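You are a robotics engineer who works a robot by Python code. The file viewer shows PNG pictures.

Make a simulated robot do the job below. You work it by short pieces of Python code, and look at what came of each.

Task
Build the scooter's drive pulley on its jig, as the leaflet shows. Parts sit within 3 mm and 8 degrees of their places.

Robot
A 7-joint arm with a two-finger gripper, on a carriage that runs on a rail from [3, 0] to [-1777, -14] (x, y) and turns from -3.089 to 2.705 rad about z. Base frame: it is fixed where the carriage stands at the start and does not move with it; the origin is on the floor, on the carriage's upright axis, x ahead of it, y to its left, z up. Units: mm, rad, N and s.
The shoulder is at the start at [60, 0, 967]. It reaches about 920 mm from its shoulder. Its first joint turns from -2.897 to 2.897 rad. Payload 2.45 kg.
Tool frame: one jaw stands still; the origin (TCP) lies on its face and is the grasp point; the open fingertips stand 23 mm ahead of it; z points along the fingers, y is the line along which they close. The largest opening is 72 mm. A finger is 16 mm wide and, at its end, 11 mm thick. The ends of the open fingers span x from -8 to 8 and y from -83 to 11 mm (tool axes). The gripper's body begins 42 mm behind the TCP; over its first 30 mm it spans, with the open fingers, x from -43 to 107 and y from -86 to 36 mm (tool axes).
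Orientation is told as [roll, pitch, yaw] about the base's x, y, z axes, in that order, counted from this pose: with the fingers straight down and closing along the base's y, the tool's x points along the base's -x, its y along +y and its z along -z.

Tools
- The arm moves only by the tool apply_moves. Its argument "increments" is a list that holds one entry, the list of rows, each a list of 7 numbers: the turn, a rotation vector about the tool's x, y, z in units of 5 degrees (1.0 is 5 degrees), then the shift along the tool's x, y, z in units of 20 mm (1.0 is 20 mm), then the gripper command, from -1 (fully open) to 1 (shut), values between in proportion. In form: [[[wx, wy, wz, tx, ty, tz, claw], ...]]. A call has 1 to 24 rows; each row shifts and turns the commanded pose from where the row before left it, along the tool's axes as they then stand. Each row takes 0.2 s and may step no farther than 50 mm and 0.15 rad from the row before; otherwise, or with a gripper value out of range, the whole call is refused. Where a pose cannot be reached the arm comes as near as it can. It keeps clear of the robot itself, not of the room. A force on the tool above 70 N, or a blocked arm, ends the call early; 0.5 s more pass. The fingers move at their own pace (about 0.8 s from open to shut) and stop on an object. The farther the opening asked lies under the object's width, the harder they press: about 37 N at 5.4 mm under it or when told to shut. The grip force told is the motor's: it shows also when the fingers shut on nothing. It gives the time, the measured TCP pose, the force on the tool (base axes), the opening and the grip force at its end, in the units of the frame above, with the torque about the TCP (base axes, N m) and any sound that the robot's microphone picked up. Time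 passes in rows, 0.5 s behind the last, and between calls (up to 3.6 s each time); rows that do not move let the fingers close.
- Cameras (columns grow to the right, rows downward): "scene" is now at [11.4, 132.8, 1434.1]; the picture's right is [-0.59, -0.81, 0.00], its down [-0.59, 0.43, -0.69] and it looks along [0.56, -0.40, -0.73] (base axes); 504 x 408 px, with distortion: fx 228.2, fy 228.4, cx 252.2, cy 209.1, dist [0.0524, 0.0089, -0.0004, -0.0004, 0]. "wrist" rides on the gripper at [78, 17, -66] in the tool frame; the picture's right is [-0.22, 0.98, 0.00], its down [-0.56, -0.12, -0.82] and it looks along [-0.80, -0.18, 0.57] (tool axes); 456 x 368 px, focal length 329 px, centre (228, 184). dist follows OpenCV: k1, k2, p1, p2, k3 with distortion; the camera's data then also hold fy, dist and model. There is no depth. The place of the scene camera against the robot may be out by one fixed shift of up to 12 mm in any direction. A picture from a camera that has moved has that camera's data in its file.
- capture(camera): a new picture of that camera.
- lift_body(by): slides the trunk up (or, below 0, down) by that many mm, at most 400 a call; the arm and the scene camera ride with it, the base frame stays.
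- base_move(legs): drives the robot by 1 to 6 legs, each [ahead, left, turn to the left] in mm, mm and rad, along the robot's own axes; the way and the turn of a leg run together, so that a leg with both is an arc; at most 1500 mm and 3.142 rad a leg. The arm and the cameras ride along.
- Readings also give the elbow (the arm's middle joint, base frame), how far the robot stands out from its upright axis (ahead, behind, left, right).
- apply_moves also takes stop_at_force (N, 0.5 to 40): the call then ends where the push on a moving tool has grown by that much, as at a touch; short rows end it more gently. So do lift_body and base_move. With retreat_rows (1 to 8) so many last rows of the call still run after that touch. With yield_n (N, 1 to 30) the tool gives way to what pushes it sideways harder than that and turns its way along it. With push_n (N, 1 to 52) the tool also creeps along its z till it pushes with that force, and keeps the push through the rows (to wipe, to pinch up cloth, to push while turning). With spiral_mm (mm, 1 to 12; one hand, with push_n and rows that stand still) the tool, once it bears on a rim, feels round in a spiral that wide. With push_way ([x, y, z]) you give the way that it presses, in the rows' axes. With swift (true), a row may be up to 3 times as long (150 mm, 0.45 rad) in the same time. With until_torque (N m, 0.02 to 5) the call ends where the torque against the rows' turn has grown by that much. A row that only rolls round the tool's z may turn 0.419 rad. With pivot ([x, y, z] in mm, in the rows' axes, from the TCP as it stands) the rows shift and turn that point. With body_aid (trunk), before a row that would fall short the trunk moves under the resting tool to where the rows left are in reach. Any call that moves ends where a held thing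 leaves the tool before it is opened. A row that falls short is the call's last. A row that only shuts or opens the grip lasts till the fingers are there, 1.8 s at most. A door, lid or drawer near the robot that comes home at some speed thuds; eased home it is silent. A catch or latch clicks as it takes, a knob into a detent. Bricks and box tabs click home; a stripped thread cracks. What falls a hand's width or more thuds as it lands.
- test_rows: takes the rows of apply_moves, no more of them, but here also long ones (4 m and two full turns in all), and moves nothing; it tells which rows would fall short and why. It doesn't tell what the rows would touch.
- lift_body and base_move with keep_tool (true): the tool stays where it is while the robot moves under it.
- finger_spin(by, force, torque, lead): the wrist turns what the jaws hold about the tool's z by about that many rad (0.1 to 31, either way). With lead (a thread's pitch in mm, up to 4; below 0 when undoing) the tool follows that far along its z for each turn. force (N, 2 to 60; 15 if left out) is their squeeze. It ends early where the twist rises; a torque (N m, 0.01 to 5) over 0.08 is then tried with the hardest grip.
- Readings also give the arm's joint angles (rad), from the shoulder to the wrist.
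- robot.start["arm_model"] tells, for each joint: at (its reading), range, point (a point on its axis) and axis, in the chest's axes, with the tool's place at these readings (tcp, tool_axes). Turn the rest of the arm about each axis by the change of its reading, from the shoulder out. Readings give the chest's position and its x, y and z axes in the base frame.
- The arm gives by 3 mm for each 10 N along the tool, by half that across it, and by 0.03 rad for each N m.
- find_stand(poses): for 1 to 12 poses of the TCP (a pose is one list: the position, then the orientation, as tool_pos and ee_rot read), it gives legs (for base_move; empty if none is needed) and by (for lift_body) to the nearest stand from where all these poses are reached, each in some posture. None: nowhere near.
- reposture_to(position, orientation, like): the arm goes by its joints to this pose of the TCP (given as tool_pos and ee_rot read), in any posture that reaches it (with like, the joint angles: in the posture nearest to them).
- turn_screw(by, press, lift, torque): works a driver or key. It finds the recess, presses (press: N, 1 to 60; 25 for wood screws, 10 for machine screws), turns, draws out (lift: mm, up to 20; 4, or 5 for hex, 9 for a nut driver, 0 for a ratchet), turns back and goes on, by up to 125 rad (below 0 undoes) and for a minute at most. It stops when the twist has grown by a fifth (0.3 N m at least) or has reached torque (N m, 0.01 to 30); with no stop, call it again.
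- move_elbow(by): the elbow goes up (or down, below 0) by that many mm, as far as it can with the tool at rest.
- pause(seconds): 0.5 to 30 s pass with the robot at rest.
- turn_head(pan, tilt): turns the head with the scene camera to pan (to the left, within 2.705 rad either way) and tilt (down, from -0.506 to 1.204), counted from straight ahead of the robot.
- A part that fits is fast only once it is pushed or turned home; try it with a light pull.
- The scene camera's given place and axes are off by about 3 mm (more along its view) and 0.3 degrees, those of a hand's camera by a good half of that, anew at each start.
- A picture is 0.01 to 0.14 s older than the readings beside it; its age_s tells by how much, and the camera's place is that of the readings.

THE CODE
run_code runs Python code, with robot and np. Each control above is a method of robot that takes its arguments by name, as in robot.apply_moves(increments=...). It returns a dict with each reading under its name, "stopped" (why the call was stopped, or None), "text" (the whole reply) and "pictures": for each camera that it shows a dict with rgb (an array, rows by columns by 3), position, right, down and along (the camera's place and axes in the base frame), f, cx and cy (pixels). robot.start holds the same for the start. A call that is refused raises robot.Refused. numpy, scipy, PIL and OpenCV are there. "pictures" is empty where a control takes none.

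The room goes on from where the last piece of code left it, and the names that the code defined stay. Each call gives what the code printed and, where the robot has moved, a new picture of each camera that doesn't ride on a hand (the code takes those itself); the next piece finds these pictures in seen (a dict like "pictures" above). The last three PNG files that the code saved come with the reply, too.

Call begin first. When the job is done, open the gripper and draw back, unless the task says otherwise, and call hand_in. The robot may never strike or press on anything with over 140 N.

Request:
begin()

```text
The code runs in /workdir/runs/start0.
clock: 0.0
tool_pos: [345.0, -415.2, 1124.6]
ee_rot: [0.0, 0.001, 0.0]
wrist_force: [-0.3, -0.3, 0.3]
moment: [0.02, -0.01, -0.02]
gripper_width: 72.0
grasp_force: 0.1
joint angles: [1.051, 0.36, 0.117, 1.415, -0.534, 1.639, -1.424]
elbow: [153.6, -152.1, 1334.7]
trunk travel left (down, up): [-450.0, 140.0]
robot x, y, heading: [-2.2, -1.7, -0.001]
stands out: [405.0, 1988.0, 218.0, 501.0]
chest position: [-0.7, -0.5, 966.6]
chest axes: [[1.0, 0.0, 0.0], [0.0, 1.0, 0.0], [0.0, 0.0, 1.0]]
head pan, tilt: [-0.627, 0.813]
at 0 s; pictures: scene
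```

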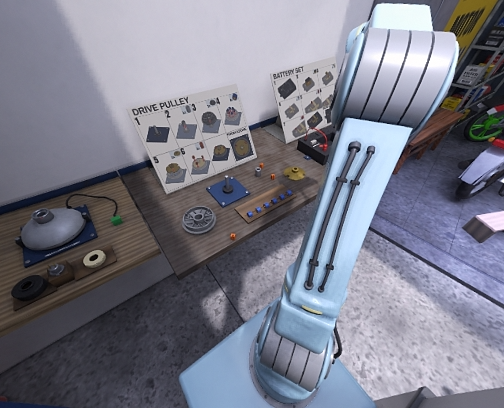

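```python
import cv2, json
from PIL import Image
s=robot.start
for k,v in s.items():
    if k not in('pictures',): print(k,v)
for k,v in s['pictures'].items():
    print(k,{a:b for a,b in v.items() if a!='rgb'})
def save(p,name,sc=2,crop=None):
    im=p['rgb'] if isinstance(p,dict) else p
    if crop: im=im[crop[1]:crop[3],crop[0]:crop[2]]
    Image.fromarray(np.asarray(im,dtype=np.uint8)).resize((int(im.shape[1]*sc),int(im.shape[0]*sc)),Image.BICUBIC).save(name)
save(s['pictures']['scene'],'a.png',5,(110,60,350,280))
r=robot.capture(camera='wrist')
print(r.keys()); print({a:b for a,b in r['pictures']['wrist'].items() if a!='rgb'})
save(r['pictures']['wrist'],'b.png',2)
```

```text
stopped None
text clock: 0.0
tool_pos: [345.0, -415.2, 1124.6]
ee_rot: [0.0, 0.001, 0.0]
wrist_force: [-0.3, -0.3, 0.3]
moment: [0.02, -0.01, -0.02]
gripper_width: 72.0
grasp_force: 0.1
joint angles: [1.051, 0.36, 0.117, 1.415, -0.534, 1.639, -1.424]
elbow: [153.6, -152.1, 1334.7]
trunk travel left (down, up): [-450.0, 140.0]
robot x, y, heading: [-2.2, -1.7, -0.001]
stands out: [405.0, 1988.0, 218.0, 501.0]
chest position: [-0.7, -0.5, 966.6]
chest axes: [[1.0, 0.0, 0.0], [0.0, 1.0, 0.0], [0.0, 0.0, 1.0]]
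head pan, tilt: [-0.627, 0.813]
clock 0.0
tool_pos [345.0, -415.2, 1124.6]
ee_rot [0.0, 0.001, 0.0]
wrist_force [-0.3, -0.3, 0.3]
moment [0.02, -0.01, -0.02]
gripper_width 72.0
grasp_force 0.1
joint angles [1.051, 0.36, 0.117, 1.415, -0.534, 1.639, -1.424]
elbow [153.6, -152.1, 1334.7]
trunk travel left (down, up) [-450.0, 140.0]
robot x, y, heading [-2.2, -1.7, -0.001]
stands out [405.0, 1988.0, 218.0, 501.0]
chest position [-0.7, -0.5, 966.6]
chest axes [[1.0, 0.0, 0.0], [0.0, 1.0, 0.0], [0.0, 0.0, 1.0]]
head pan, tilt [-0.627, 0.813]
arm_model {'at': [1.04999, 0.35867, 0.11641, 1.41529, -0.5332, 1.63817, -1.42349], 'range': [[-2.86234, 2.86234], [-1.46608, 2.05949], [-2.56563, 2.56563], [0.03491, 2.56563], [-2.86234, 2.86234], [-2.86234, 2.86234], [-3.00197, 3.00197]], 'point': [[60.0, 0.0, -168.4], [60.0, 0.0, 0.0], [81.3, -37.1, 114.0], [152.5, -152.3, 366.7], [216.3, -241.0, 383.5], [344.9, -414.4, 339.6], [344.9, -414.5, 269.6]], 'axis': [[0.0, 0.0, -1.0], [0.8675, 0.4975, 0.0], [0.1747, -0.3045, 0.9364], [0.8075, 0.5885, 0.0408], [0.5837, -0.7871, -0.1994], [0.8566, 0.1265, -0.5003], [-0.0001, -0.0004, -1.0]], 'slides': [False, False, False, False, False, False, False], 'tcp': [344.9, -414.5, 158.0], 'tool_axes': [[-1.0, 0.0004, 0.0001], [0.0004, 1.0, -0.0004], [-0.0001, -0.0004, -1.0]]}
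scene {'position': array([  11.4,  132.8, 1434.1]), 'right': array([-0.5869, -0.8097,  0.    ]), 'down': array([-0.5881,  0.4263, -0.6874]), 'along': array([ 0.5566, -0.4034, -0.7263]), 'f': 228.2, 'cx': 252.2, 'cy': 209.1, 'fy': 228.4, 'dist': array([ 0.0524,  0.0089, -0.0004, -0.0004,  0.    ]), 'model': 'radial', 'age_s': 0.037}
wrist {'position': array([ 267.5, -397.4, 1189.8]), 'right': array([2.177e-01, 9.760e-01, 1.000e-04]), 'down': array([ 0.5598, -0.1249,  0.8192]), 'along': array([ 0.7995, -0.1783, -0.5735]), 'f': 329.3, 'cx': 228.0, 'cy': 184.0, 'age_s': 0.034}
dict_keys(['stopped', 'text', 'taken', 'pictures'])
{'position': array([ 267.5, -397.4, 1189.8]), 'right': array([2.177e-01, 9.760e-01, 1.000e-04]), 'down': array([ 0.5598, -0.1249,  0.8192]), 'along': array([ 0.7995, -0.1783, -0.5735]), 'f': 329.3, 'cx': 228.0, 'cy': 184.0, 'age_s': 0.034}
at 0 s; pictures: a.png, b.png
```

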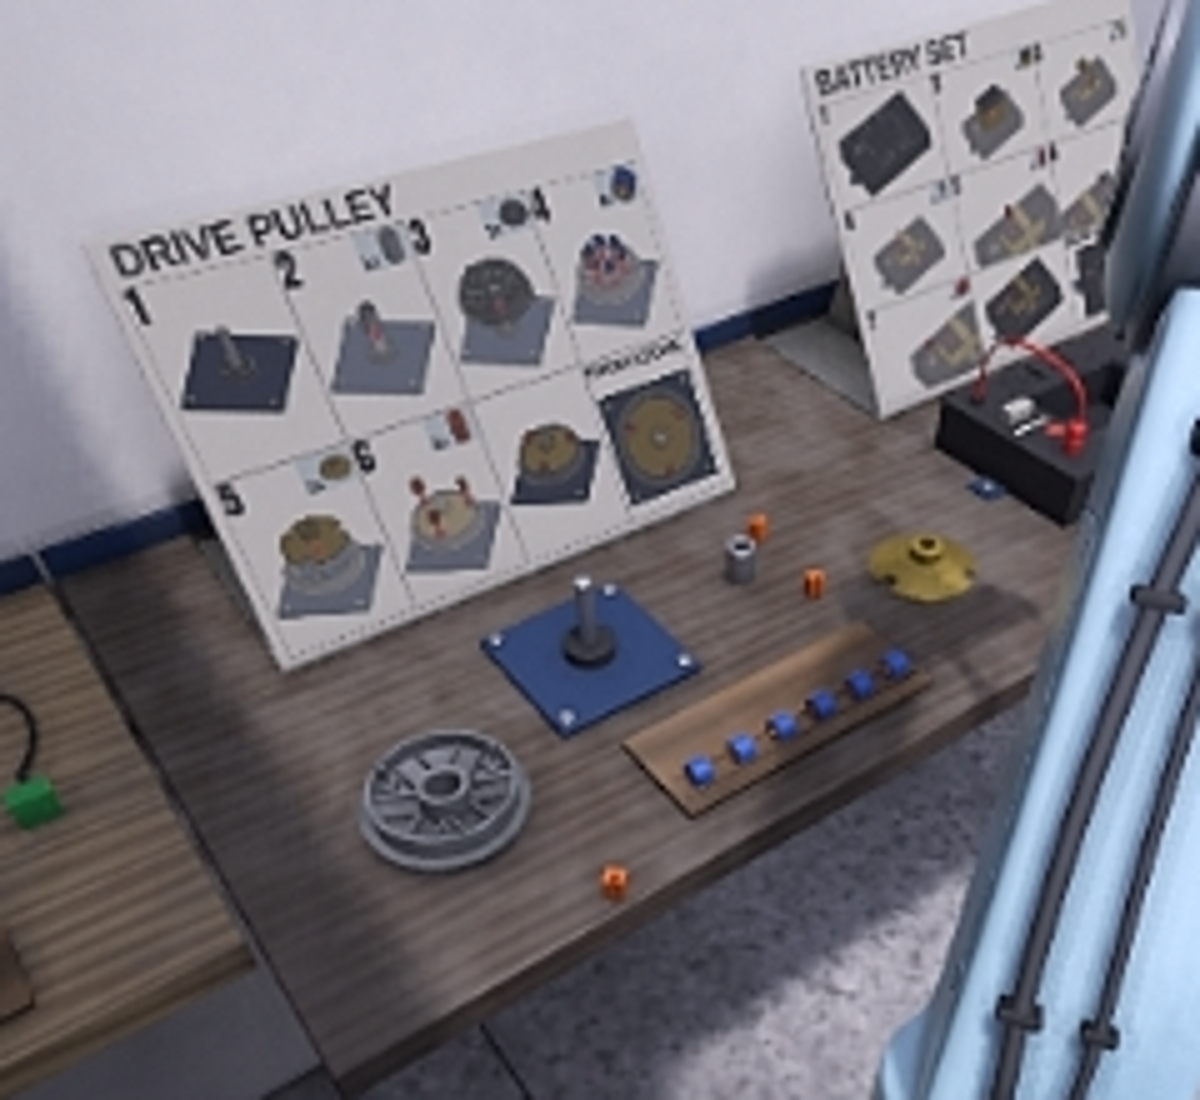

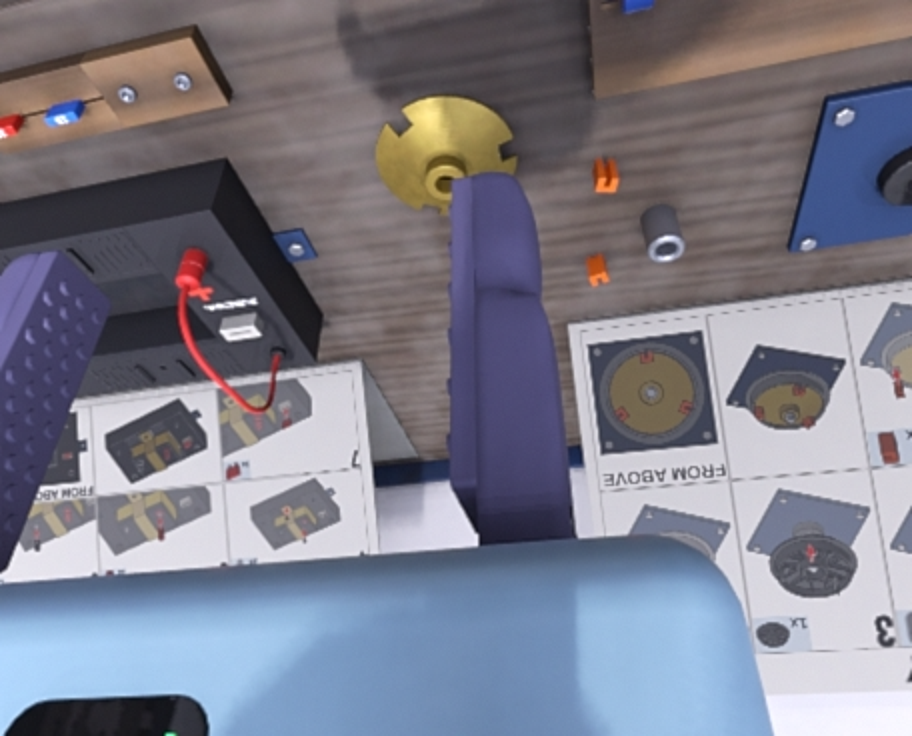

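```python
from scipy.spatial.transform import Rotation as Rot
R0=np.diag([-1.,1,-1])
def R_of(e): return Rot.from_euler('xyz',e).as_matrix()@R0
def e_of(R): return Rot.from_matrix(R@R0).as_euler('xyz')
def ray(p,u,v):
    if 'dist' in p and p['dist'] is not None:
        K=np.array([[p['f'],0,p['cx']],[0,p.get('fy',p['f']),p['cy']],[0,0,1]])
        x,y=cv2.undistortPoints(np.array([[[u,v]]],float),K,np.array(p['dist'],float))[0,0]
    else: x=(u-p['cx'])/p['f']; y=(v-p['cy'])/p['f']
    d=np.array(p['along'])+x*np.array(p['right'])+y*np.array(p['down'])
    return np.array(p['position'],float),d/np.linalg.norm(d)
def proj(p,X):
    X=np.atleast_2d(X)-p['position']
    c=np.stack([X@p['right'],X@p['down'],X@p['along']],1)
    if 'dist' in p and p['dist'] is not None:
        K=np.array([[p['f'],0,p['cx']],[0,p.get('fy',p['f']),p['cy']],[0,0,1]])
        return cv2.projectPoints(c,np.zeros(3),np.zeros(3),K,np.array(p['dist'],float))[0][:,0]
    return np.stack([c[:,0]/c[:,2]*p['f']+p['cx'],c[:,1]/c[:,2]*p['f']+p['cy']],1)
def onz(p,u,v,z):
    o,d=ray(p,u,v); return o+d*(z-o[2])/d[2]
def tri(obs):
    A=np.zeros((3,3));b=np.zeros(3);rs=[]
    for p,u,v in obs:
        o,d=ray(p,u,v);M=np.eye(3)-np.outer(d,d);A+=M;b+=M@o;rs.append((o,M))
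    X=np.linalg.solve(A,b)
    return X.round(1),[round(float(np.linalg.norm(M@(X-o))),1) for o,M in rs]
S0=s['pictures']['scene'];W0=r['pictures']['wrist']
def sc(u,v): return (S0,110+u/5-.5,60+v/5-.5)
def wc(u,v): return (W0,u/2-.5,v/2-.5)
print('sleeve top',tri([sc(741,544),wc(666,248)]))
print('cover top',tri([sc(927,543),wc(446,182)]))
print('leaflet corner',tri([sc(735,488),wc(569,324)]))
print('bolt',tri([sc(609,591),wc(808,244)]),tri([sc(684,661),wc(844,117)]))
print('clip',tri([sc(814,583),wc(606,176)]),tri([sc(758,527),wc(597,270)]))
```

```text
sleeve top (array([ 608.3, -329.2,  872.5]), [3.6, 3.6])
cover top (array([ 529.3, -461.8,  863.6]), [3.2, 3.2])
leaflet corner (array([ 711.5, -399.6,  842.9]), [2.5, 2.5])
bolt (array([ 648.9, -225.7,  848.7]), [1.8, 1.8]) (array([ 543.7, -226.6,  849.4]), [1.9, 1.9])
clip (array([ 555.8, -364.1,  851.3]), [2.7, 2.7]) (array([ 643.4, -373.9,  850.3]), [3.2, 3.2])
at 0 s; pictures: none, as the robot has not moved
```

```python
st={'r':s,'claw':-1.0}
def upd(r):
    if 'tool_pos' in r: st['r']=r
    return r
def pose():
    r=st['r']; return np.array(r['tool_pos'],float),R_of(r['ee_rot'])
def rows_to(p0,Ra,p1,Rb,claw,step=40,astep=0.13,n=None):
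    rv=Rot.from_matrix(Ra.T@Rb).as_rotvec()
    if n is None: n=max(1,int(np.ceil(max(np.linalg.norm(p1-p0)/step,np.linalg.norm(rv)/astep))))
    rows=[];R=Ra.copy();dR=Rot.from_rotvec(rv/n).as_matrix()
    for i in range(n):
        t=R.T@(p1-p0)/n
        rows.append([*(rv/n/np.radians(5)),*(t/20),claw]);R=R@dR
    return [[float(x) for x in r] for r in rows]
def brief(r):
    print('pos',r['tool_pos'],'rot',r['ee_rot'],'F',r['wrist_force'],'M',r['moment'],'w',r['gripper_width'],'g',r['grasp_force'],'stop',r['stopped'])
def run(rows,quiet=False,**kw):
    r=upd(robot.apply_moves(increments=[rows],**kw))
    if not quiet: brief(r)
    return r
def goto(p=None,e=None,claw=None,step=40,astep=0.13,R=None,hold=0,quiet=False,**kw):
    p0,Ra=pose()
    p1=p0 if p is None else np.array(p,float)
    Rb=R if R is not None else (Ra if e is None else R_of(e))
    if claw is not None: st['claw']=claw
    rows=rows_to(p0,Ra,p1,Rb,st['claw'],step,astep)+[[0,0,0,0,0,0,st['claw']]]*hold
    for i in range(0,len(rows),24):
        r=run(rows[i:i+24],quiet=quiet or i+24<len(rows),**kw)
        if r['stopped']:
            if quiet or i+24<len(rows): brief(r)
            break
    return r
def cap(c='wrist'):
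    p=robot.capture(camera=c)['pictures'][c]; p['tool']=pose(); return p
r=goto([560,-260,1080],[0,0,0.22])
print(r['text']); print(r['pictures'].keys())
L1=cap(); save(L1,'a.png',2.5)
```

```text
pos [560.3, -259.8, 1081.1] rot [-0.002, 0.003, 0.22] F [0.5, -0.4, 0.1] M [-0.01, 0.01, 0.04] w 72.0 g 0.2 stop None
clock: 1.9
tool_pos: [560.3, -259.8, 1081.1]
ee_rot: [-0.002, 0.003, 0.22]
wrist_force: [0.5, -0.4, 0.1]
moment: [-0.01, 0.01, 0.04]
gripper_width: 72.0
grasp_force: 0.2
joint angles: [0.609, 0.543, 0.222, 1.258, -0.602, 1.618, -1.094]
elbow: [263.9, -133.0, 1296.7]
joints allow a turn about the tool's z of: [5.76, -2.094]
trunk travel left (down, up): [-450.0, 140.0]
robot x, y, heading: [-2.3, -1.7, -0.001]
stands out: [626.0, 1988.0, 218.0, 346.0]
chest position: [-0.9, -0.7, 966.6]
chest axes: [[1.0, -0.0001, 0.0001], [0.0001, 1.0, 0.0002], [-0.0001, -0.0002, 1.0]]
head pan, tilt: [-0.627, 0.813]
dict_keys([])
at 2 s; pictures: scene, a.png
```

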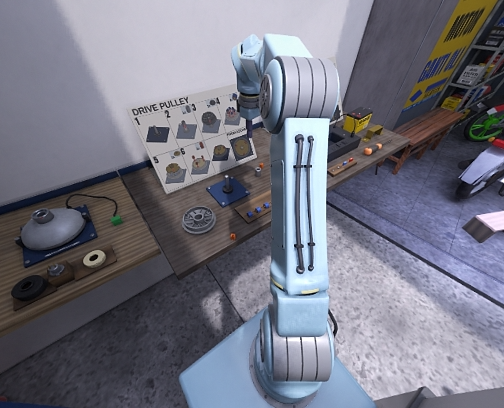

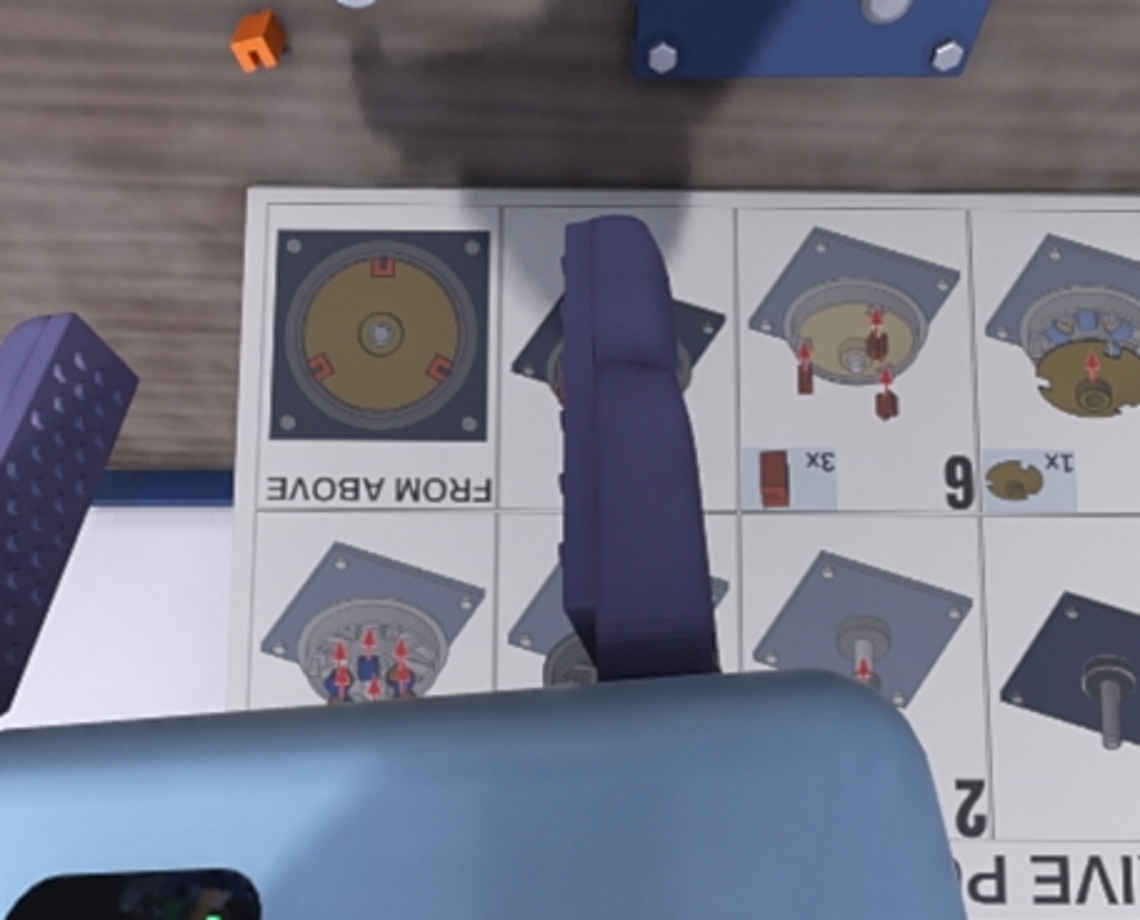

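```python
def l1(u,v): return (L1,u/2.5-.5,v/2.5-.5)
print(tri([wc(569,324),l1(248,187)]))
print(tri([wc(733,480),l1(499,511)]))
print(tri([wc(843,296),l1(736,209)]))
print(tri([wc(651,392),l1(381,333)]))
print(tri([wc(808,244),l1(662,57)]))
print(tri([wc(871,649),l1(745,837)]))
```

```text
(array([ 702.6, -399.7,  847.2]), [0.4, 0.4])
(array([ 771. , -290.5,  967.7]), [0.5, 0.5])
(array([ 712.1, -188.6,  848.8]), [0.6, 0.6])
(array([ 736.3, -341.9,  900.7]), [0.2, 0.2])
(array([ 642.8, -227.9,  851.8]), [0.1, 0.1])
(array([1000.3, -159. , 1049.5]), [0.2, 0.2])
at 2 s; pictures: none, as the robot has not moved
```

```python
p,R=L1['tool']
camT=R.T@(L1['position']-p); camR=R.T@np.stack([L1['right'],L1['down'],L1['along']],1)
print(camT,camR)
def lookpos(X,R,u,v,d):
    c=np.array([(u-228)/329.3,(v-184)/329.3,1])*d
    return np.array(X,float)-R@(camT+camR@c)
Rl=R_of([0,0,0.22])
def flip(p,name,sc=2.5,crop=None):
    im=p['rgb']
    if crop: im=im[crop[1]:crop[3],crop[0]:crop[2]]
    save(im[::-1,::-1],name,sc)
LP={}
for nm,X in [('4',[800,-342,1025]),('3',[800,-237,1025]),('2',[800,-132,1025])]:
    q=lookpos(X,Rl,140,130,230); print(q)
    goto(q,R=Rl); LP[nm]=cap(); flip(LP[nm],f'p{nm}.png',3,(0,0,456,290))
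```

```text
[ 77.70545852  16.17732181 -65.2996629 ] [[-2.17064469e-01 -5.58957938e-01 -8.00329507e-01]
 [ 9.76160670e-01 -1.24519145e-01 -1.77746933e-01]
 [-3.03505657e-04 -8.19833163e-01  5.72658229e-01]]
[ 712.32743351 -279.62278107 1122.35151377]
pos [661.7, -271.6, 1107.7] rot [-0.002, 0.001, 0.22] F [0.3, 0.2, 0.5] M [0.0, 0.01, 0.03] w 72.0 g 0.0 stop None
[ 712.32743351 -174.62278107 1122.35151377]
pos [671.2, -249.6, 1109.9] rot [-0.003, -0.012, 0.22] F [0.1, 0.7, 0.4] M [0.0, 0.0, 0.0] w 72.0 g 0.1 stop None
[ 712.32743351  -69.62278107 1122.35151377]
pos [707.2, -91.2, 1122.1] rot [0.001, -0.004, 0.219] F [0.2, -0.2, 0.6] M [-0.01, 0.05, -0.01] w 72.0 g 0.0 stop None
at 6 s; pictures: scene, p4.png, p3.png, p2.png
```

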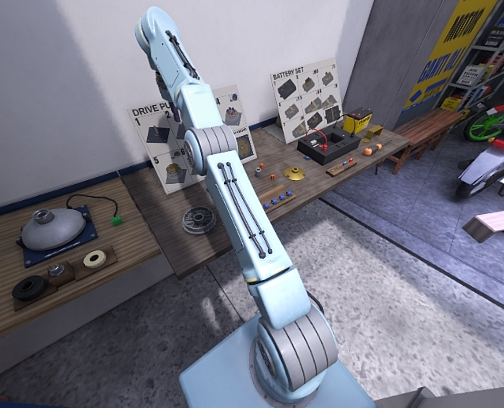

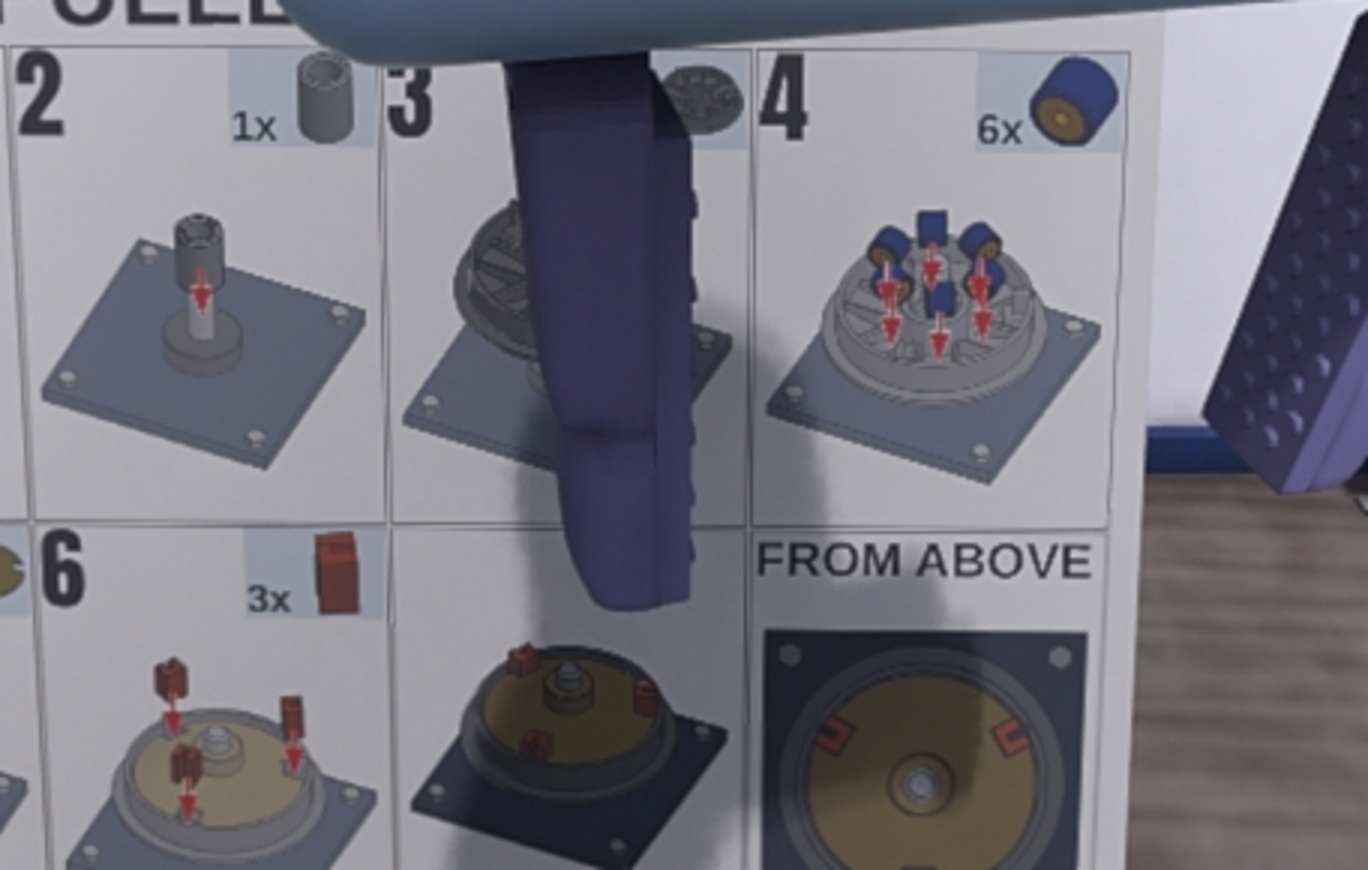

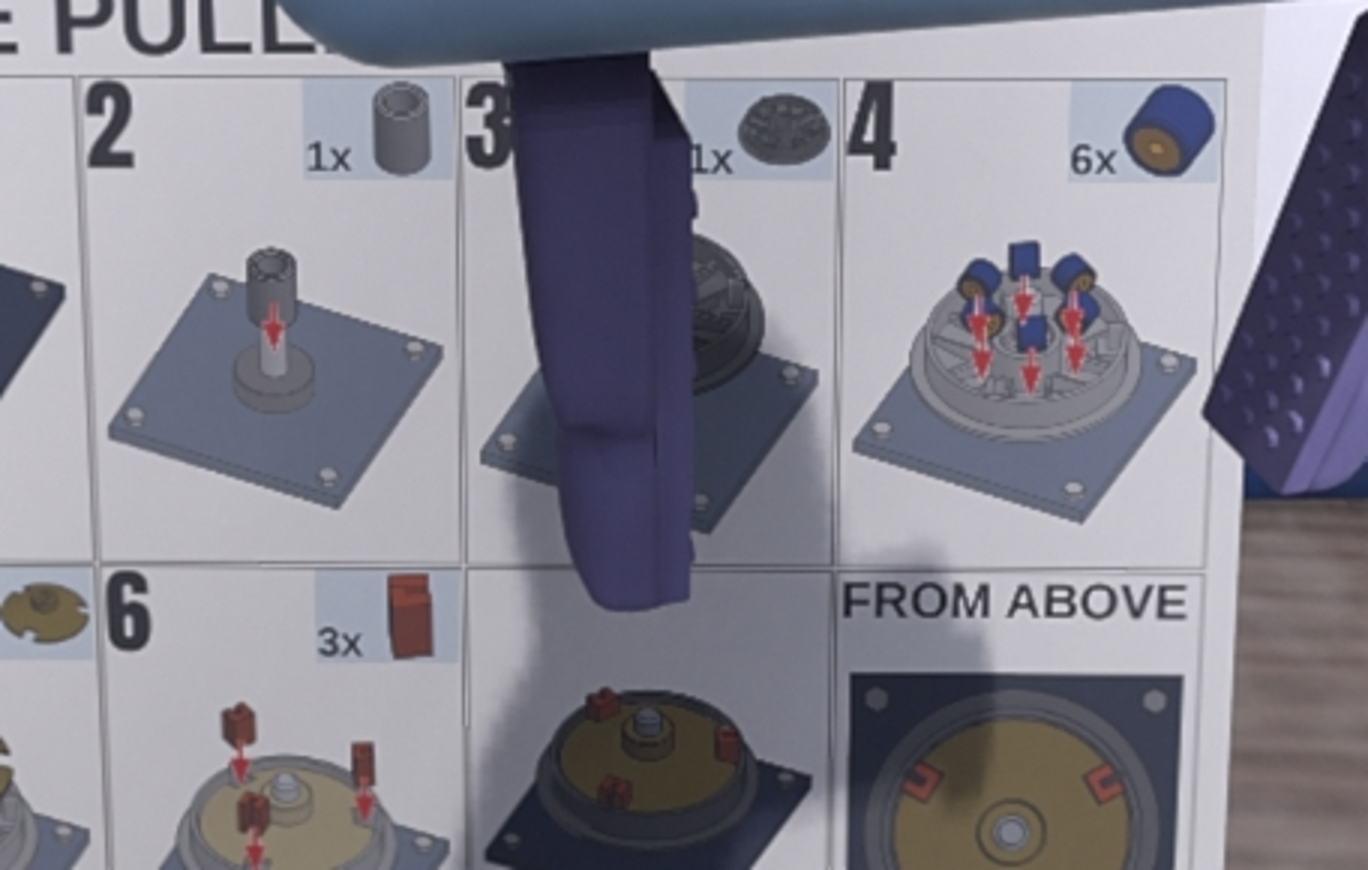

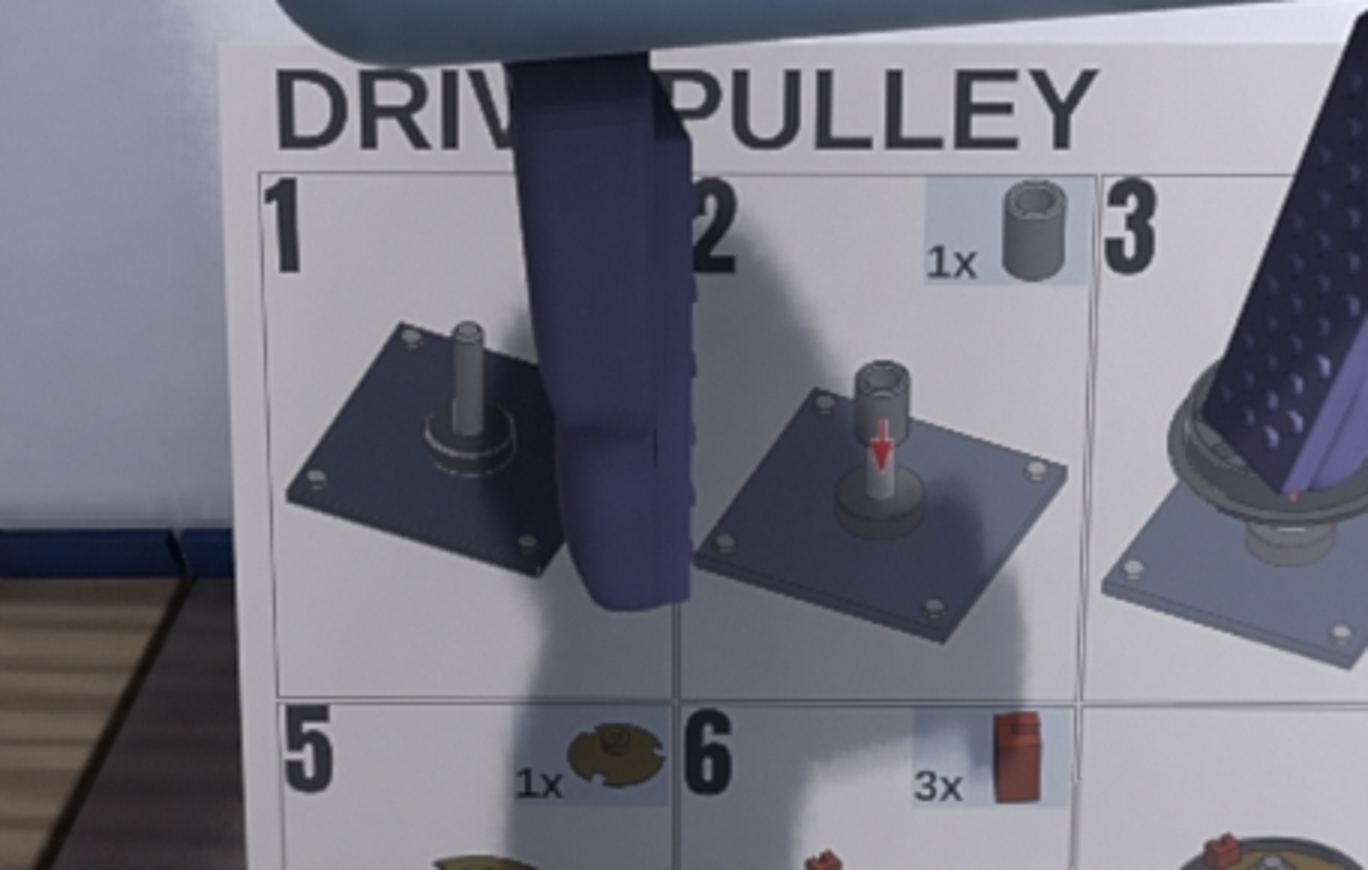

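```python
goto([680,-150,1090],R=Rl); LP['3']=cap(); flip(LP['3'],'p3.png',3,(0,0,456,290))
for nm,X in [('5',[740,-132,905]),('7',[740,-342,905])]:
    q=lookpos(X,Rl,140,120,215); print(q)
    goto(q,R=Rl); LP[nm]=cap(); flip(LP[nm],f'p{nm}.png',3,(0,0,456,290))
```

```text
pos [678.2, -149.3, 1089.7] rot [-0.001, 0.004, 0.217] F [-0.5, 0.6, -0.5] M [0.0, -0.01, 0.0] w 72.0 g 0.0 stop None
[666.95994652 -73.61151684 997.0965198 ]
pos [667.2, -75.3, 997.8] rot [0.004, -0.004, 0.226] F [-0.3, 0.3, -0.3] M [0.02, -0.04, 0.0] w 72.0 g 0.0 stop None
[ 666.95994652 -283.61151684  997.0965198 ]
pos [666.6, -283.4, 996.6] rot [-0.003, 0.0, 0.219] F [0.4, -0.6, 0.0] M [0.01, 0.0, 0.01] w 72.0 g 0.1 stop None
at 10 s; pictures: scene, p3.png, p5.png, p7.png
```

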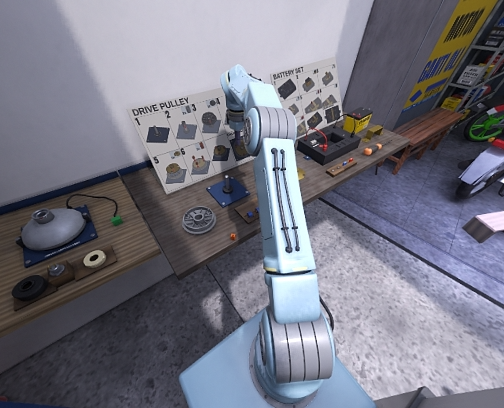

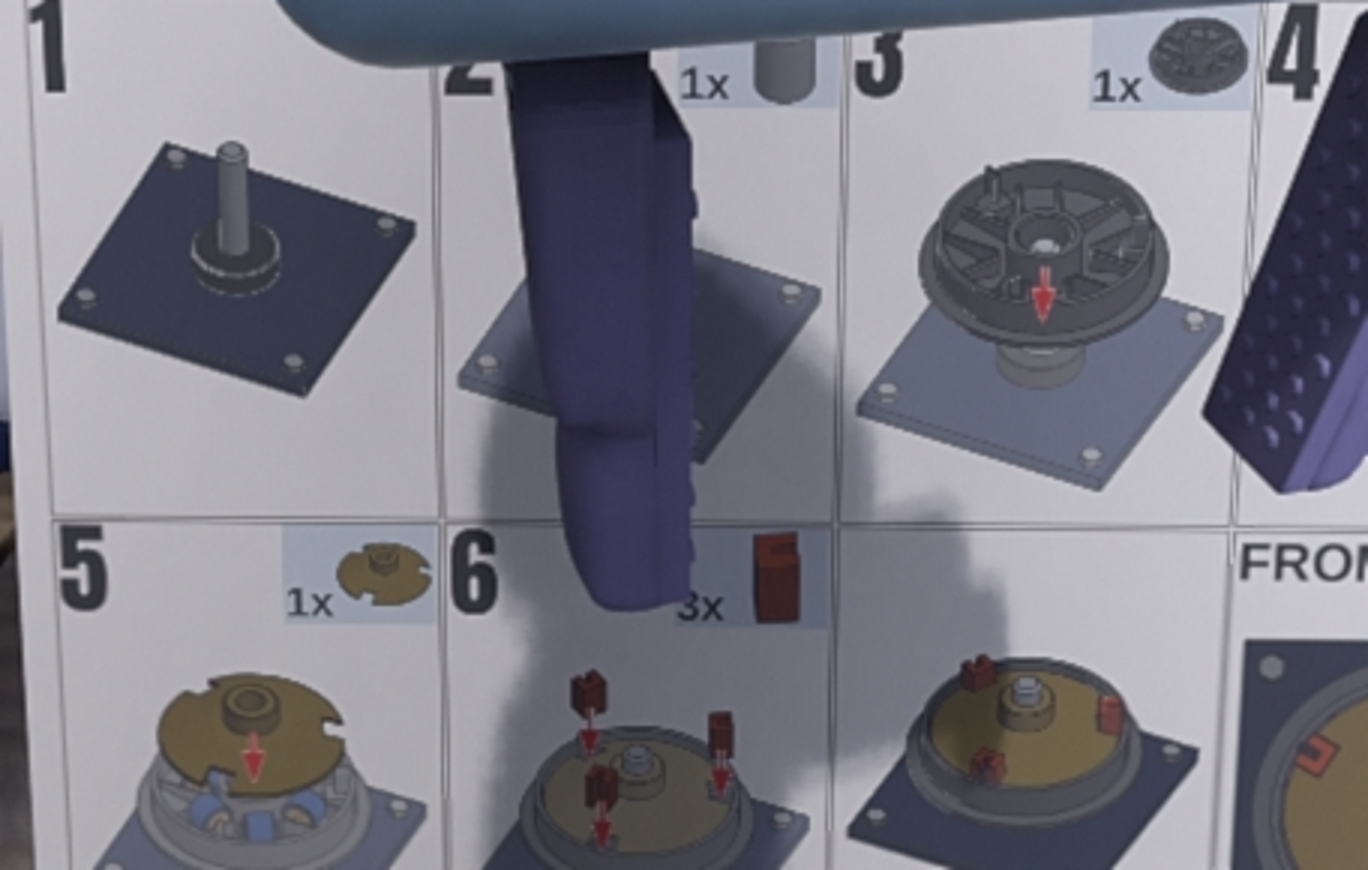

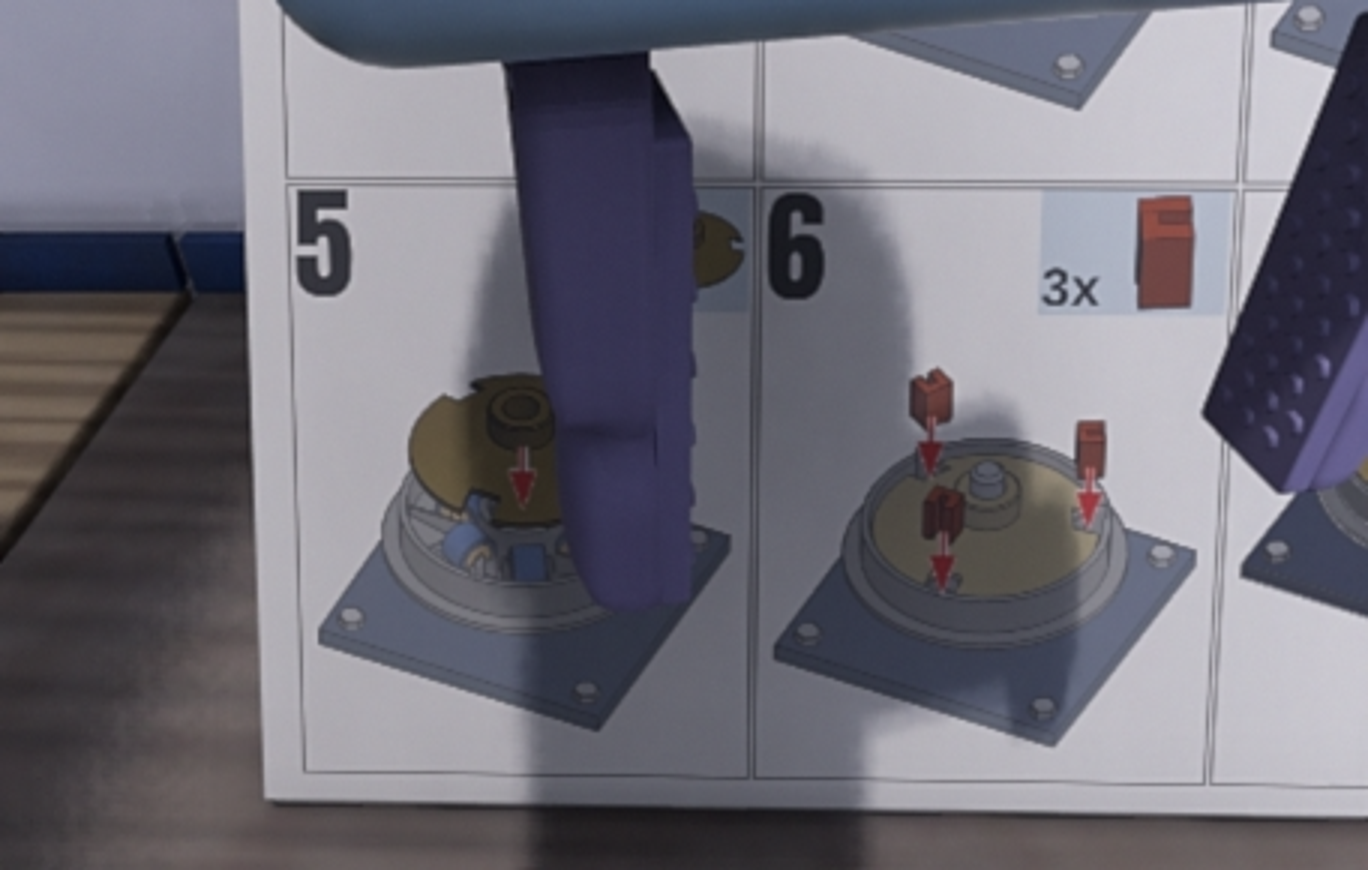

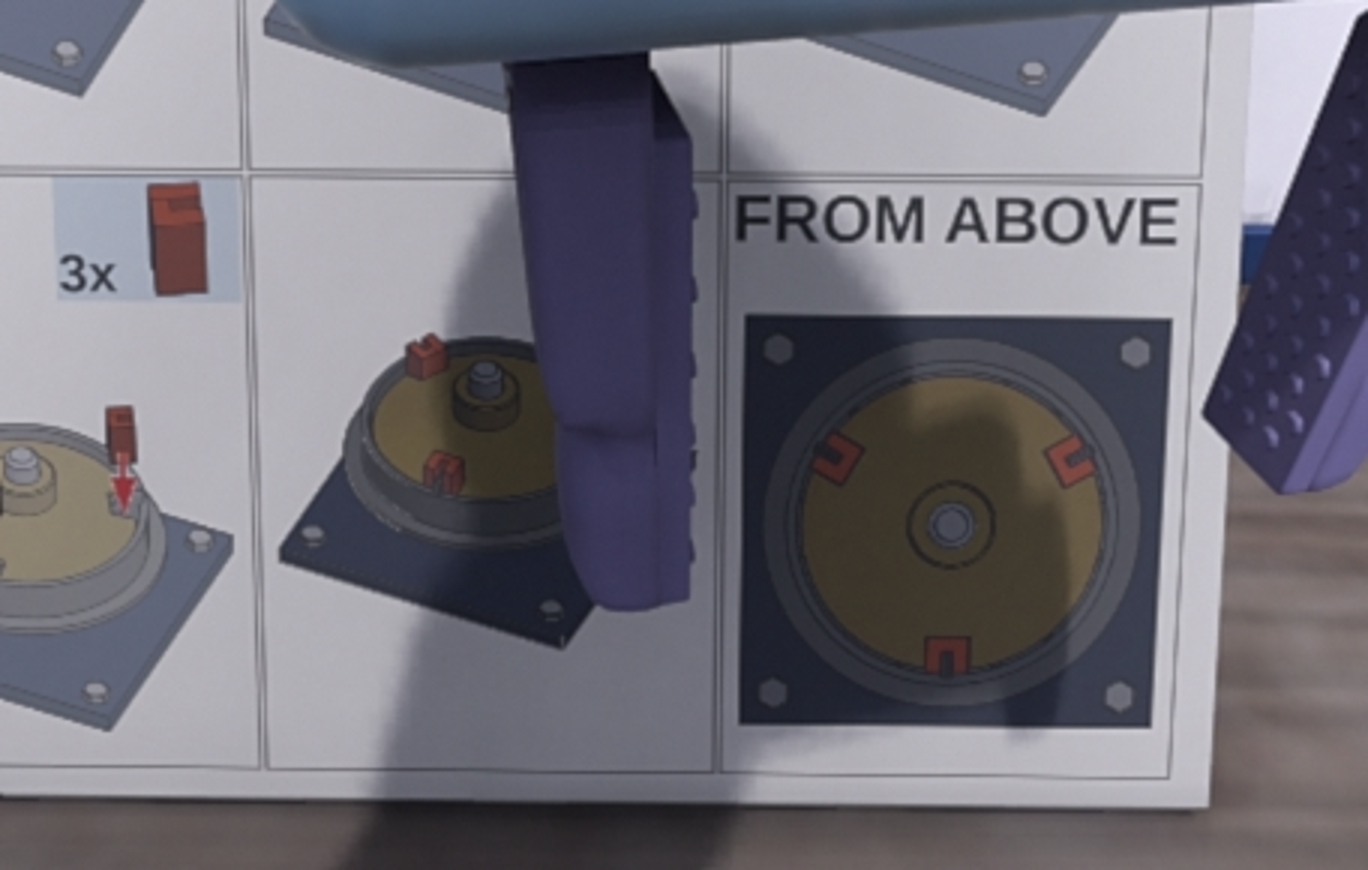

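```python
for n,(u,v) in dict(pulley=(445,800),jig=(590,655),clip3=(615,885),r1=(699,772),r6=(896,664)).items():
    print(n,onz(*sc(u,v),850).round())
Rt=Rot.from_euler('y',0.5).as_matrix()@Rl
goto([600,-283,1030],R=Rl)
V={}
for nm,X in [('a',[590,-370,850]),('b',[590,-175,870]),('c',[540,-30,860])]:
    q=lookpos(X,Rt,140,110,230); print(q)
    goto(q,R=Rt); V[nm]=cap(); flip(V[nm],f'p{nm}.png',3,(0,0,456,290))
```

```text
pulley [526. -17. 850.]
jig [ 593. -173.  850.]
clip3 [399. -71. 850.]
r1 [ 446. -170.  850.]
r6 [ 449. -355.  850.]
pos [600.8, -281.9, 1028.5] rot [-0.005, -0.002, 0.219] F [-1.1, -0.2, -0.1] M [-0.01, 0.01, 0.02] w 72.0 g 0.1 stop None
[ 572.24361318 -307.61630973  983.68160934]
pos [570.7, -308.7, 986.2] rot [0.124, 0.489, 0.249] F [0.1, 1.5, 0.0] M [-0.01, -0.03, -0.02] w 72.0 g 0.1 stop None
[ 572.24361318 -112.61630973 1003.68160934]
pos [571.4, -112.2, 1002.9] rot [0.122, 0.489, 0.251] F [-0.6, 0.8, -0.1] M [0.0, -0.01, -0.02] w 72.0 g 0.1 stop None
[522.24361318  32.38369027 993.68160934]
pos [523.4, 32.0, 994.0] rot [0.113, 0.484, 0.248] F [-0.7, -0.9, 0.8] M [0.0, -0.01, 0.0] w 72.0 g 0.1 stop None
at 15 s; pictures: scene, pa.png, pb.png, pc.png
```

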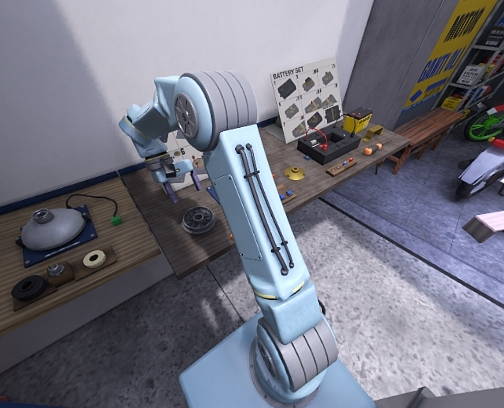

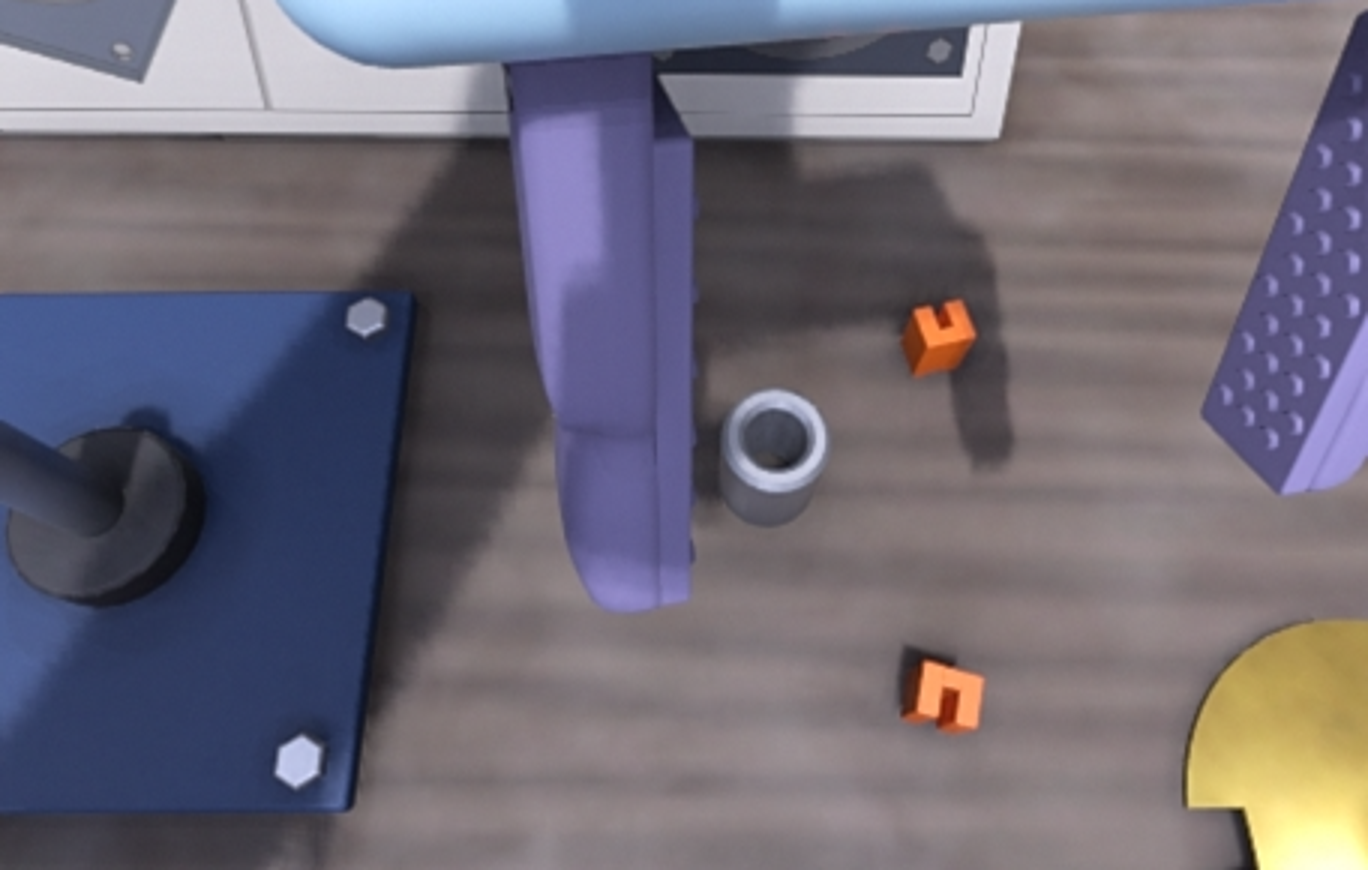

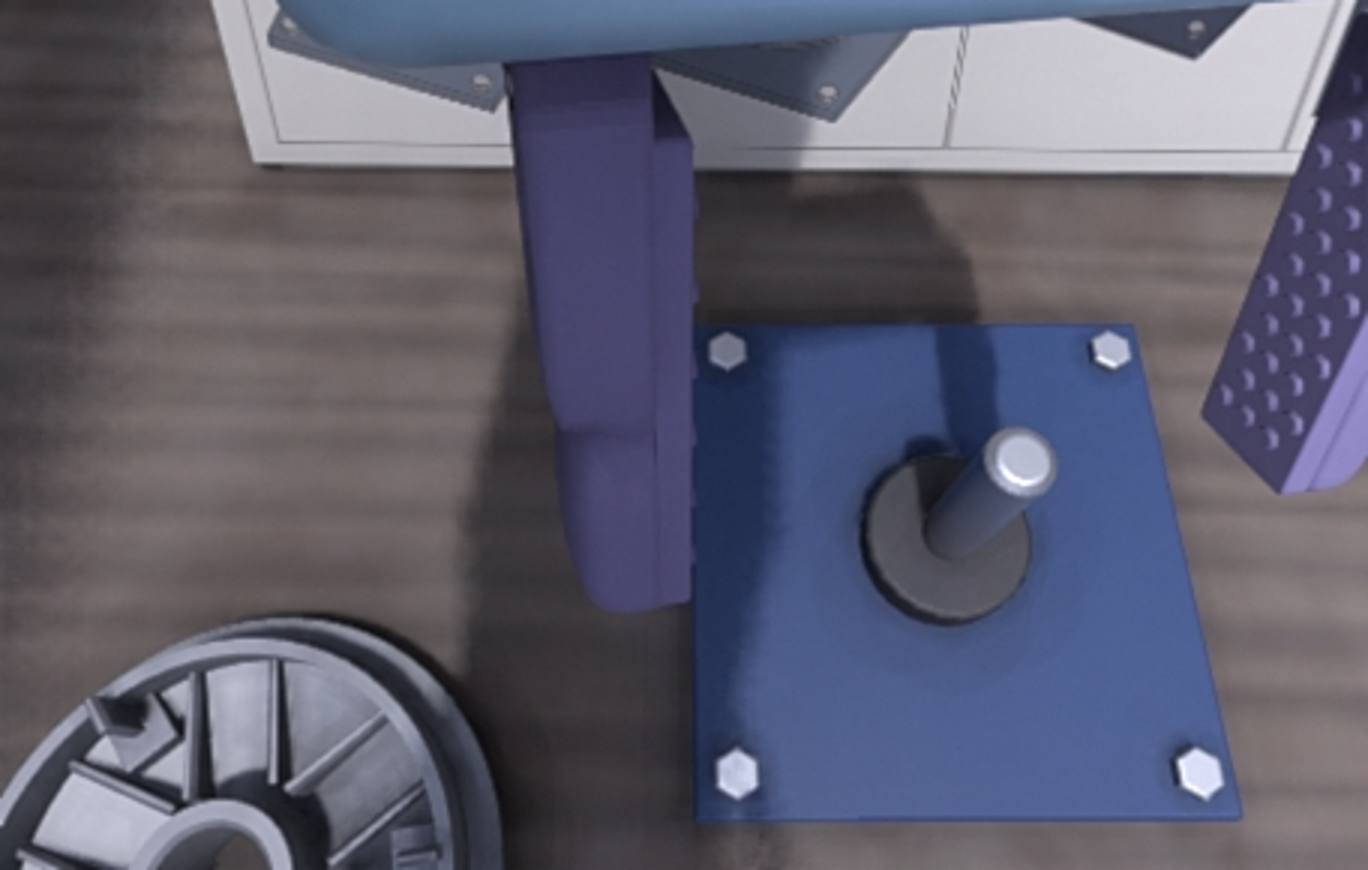

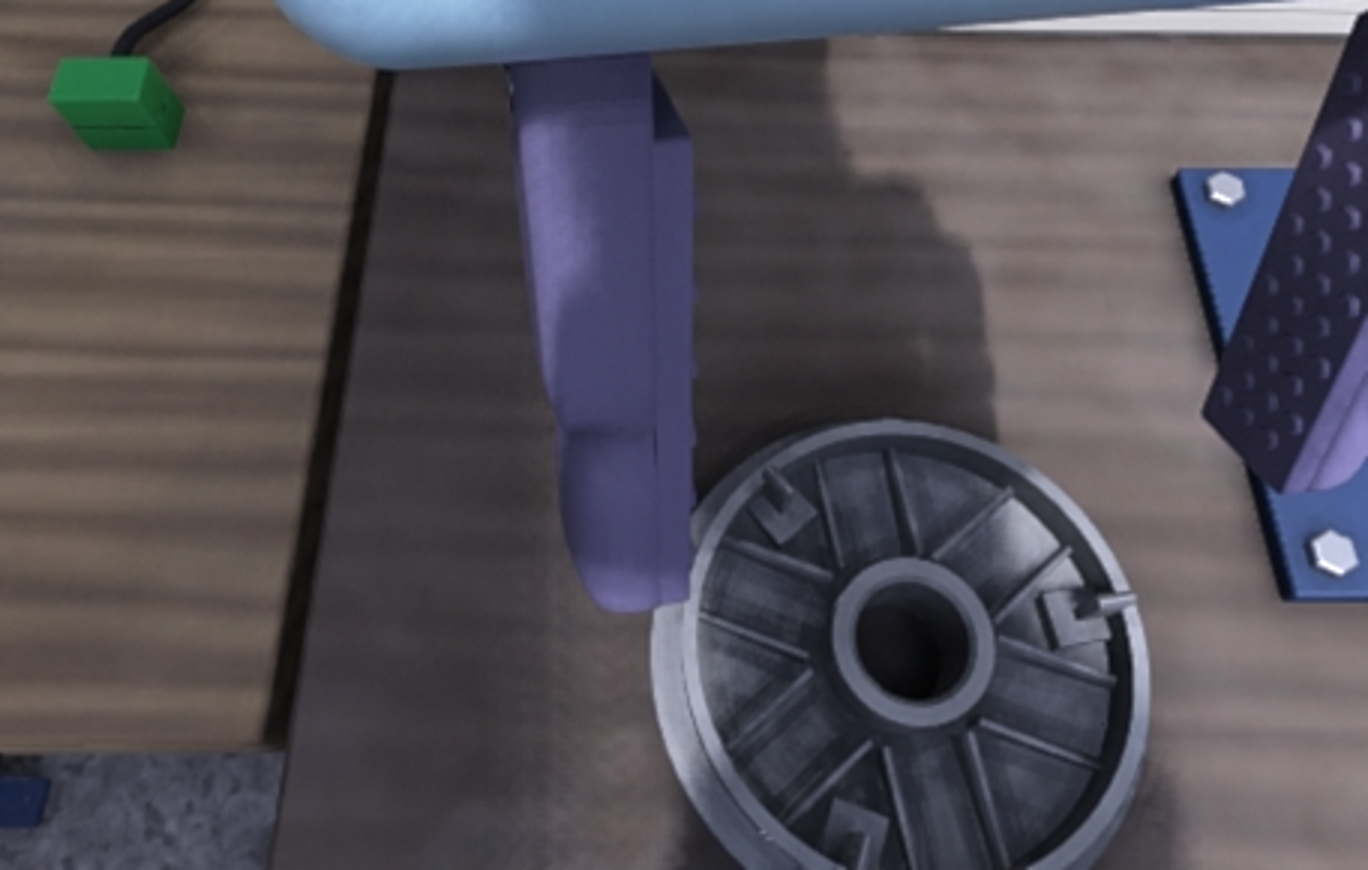

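```python
for nm,X in [('d',[430,-90,850]),('e',[449,-300,850]),('f',[525,-462,850])]:
    q=lookpos(X,Rt,140,110,230); print(q)
    goto(q,R=Rt); V[nm]=cap(); flip(V[nm],f'p{nm}.png',3,(0,0,456,290))
```

```text
[412.24361318 -27.61630973 983.68160934]
pos [412.0, -25.2, 980.9] rot [0.125, 0.489, 0.254] F [0.3, 0.2, 0.0] M [-0.02, 0.01, 0.03] w 72.0 g 0.1 stop None
[ 431.24361318 -237.61630973  983.68160934]
pos [429.8, -240.2, 984.7] rot [0.112, 0.489, 0.249] F [0.3, 0.1, 0.2] M [-0.01, -0.02, 0.03] w 72.0 g 0.1 stop None
[ 507.24361318 -399.61630973  983.68160934]
pos [508.0, -400.4, 985.8] rot [0.12, 0.483, 0.247] F [-0.2, 0.0, 0.2] M [-0.01, 0.02, 0.02] w 72.0 g 0.3 stop None
at 19 s; pictures: scene, pd.png, pe.png, pf.png
```

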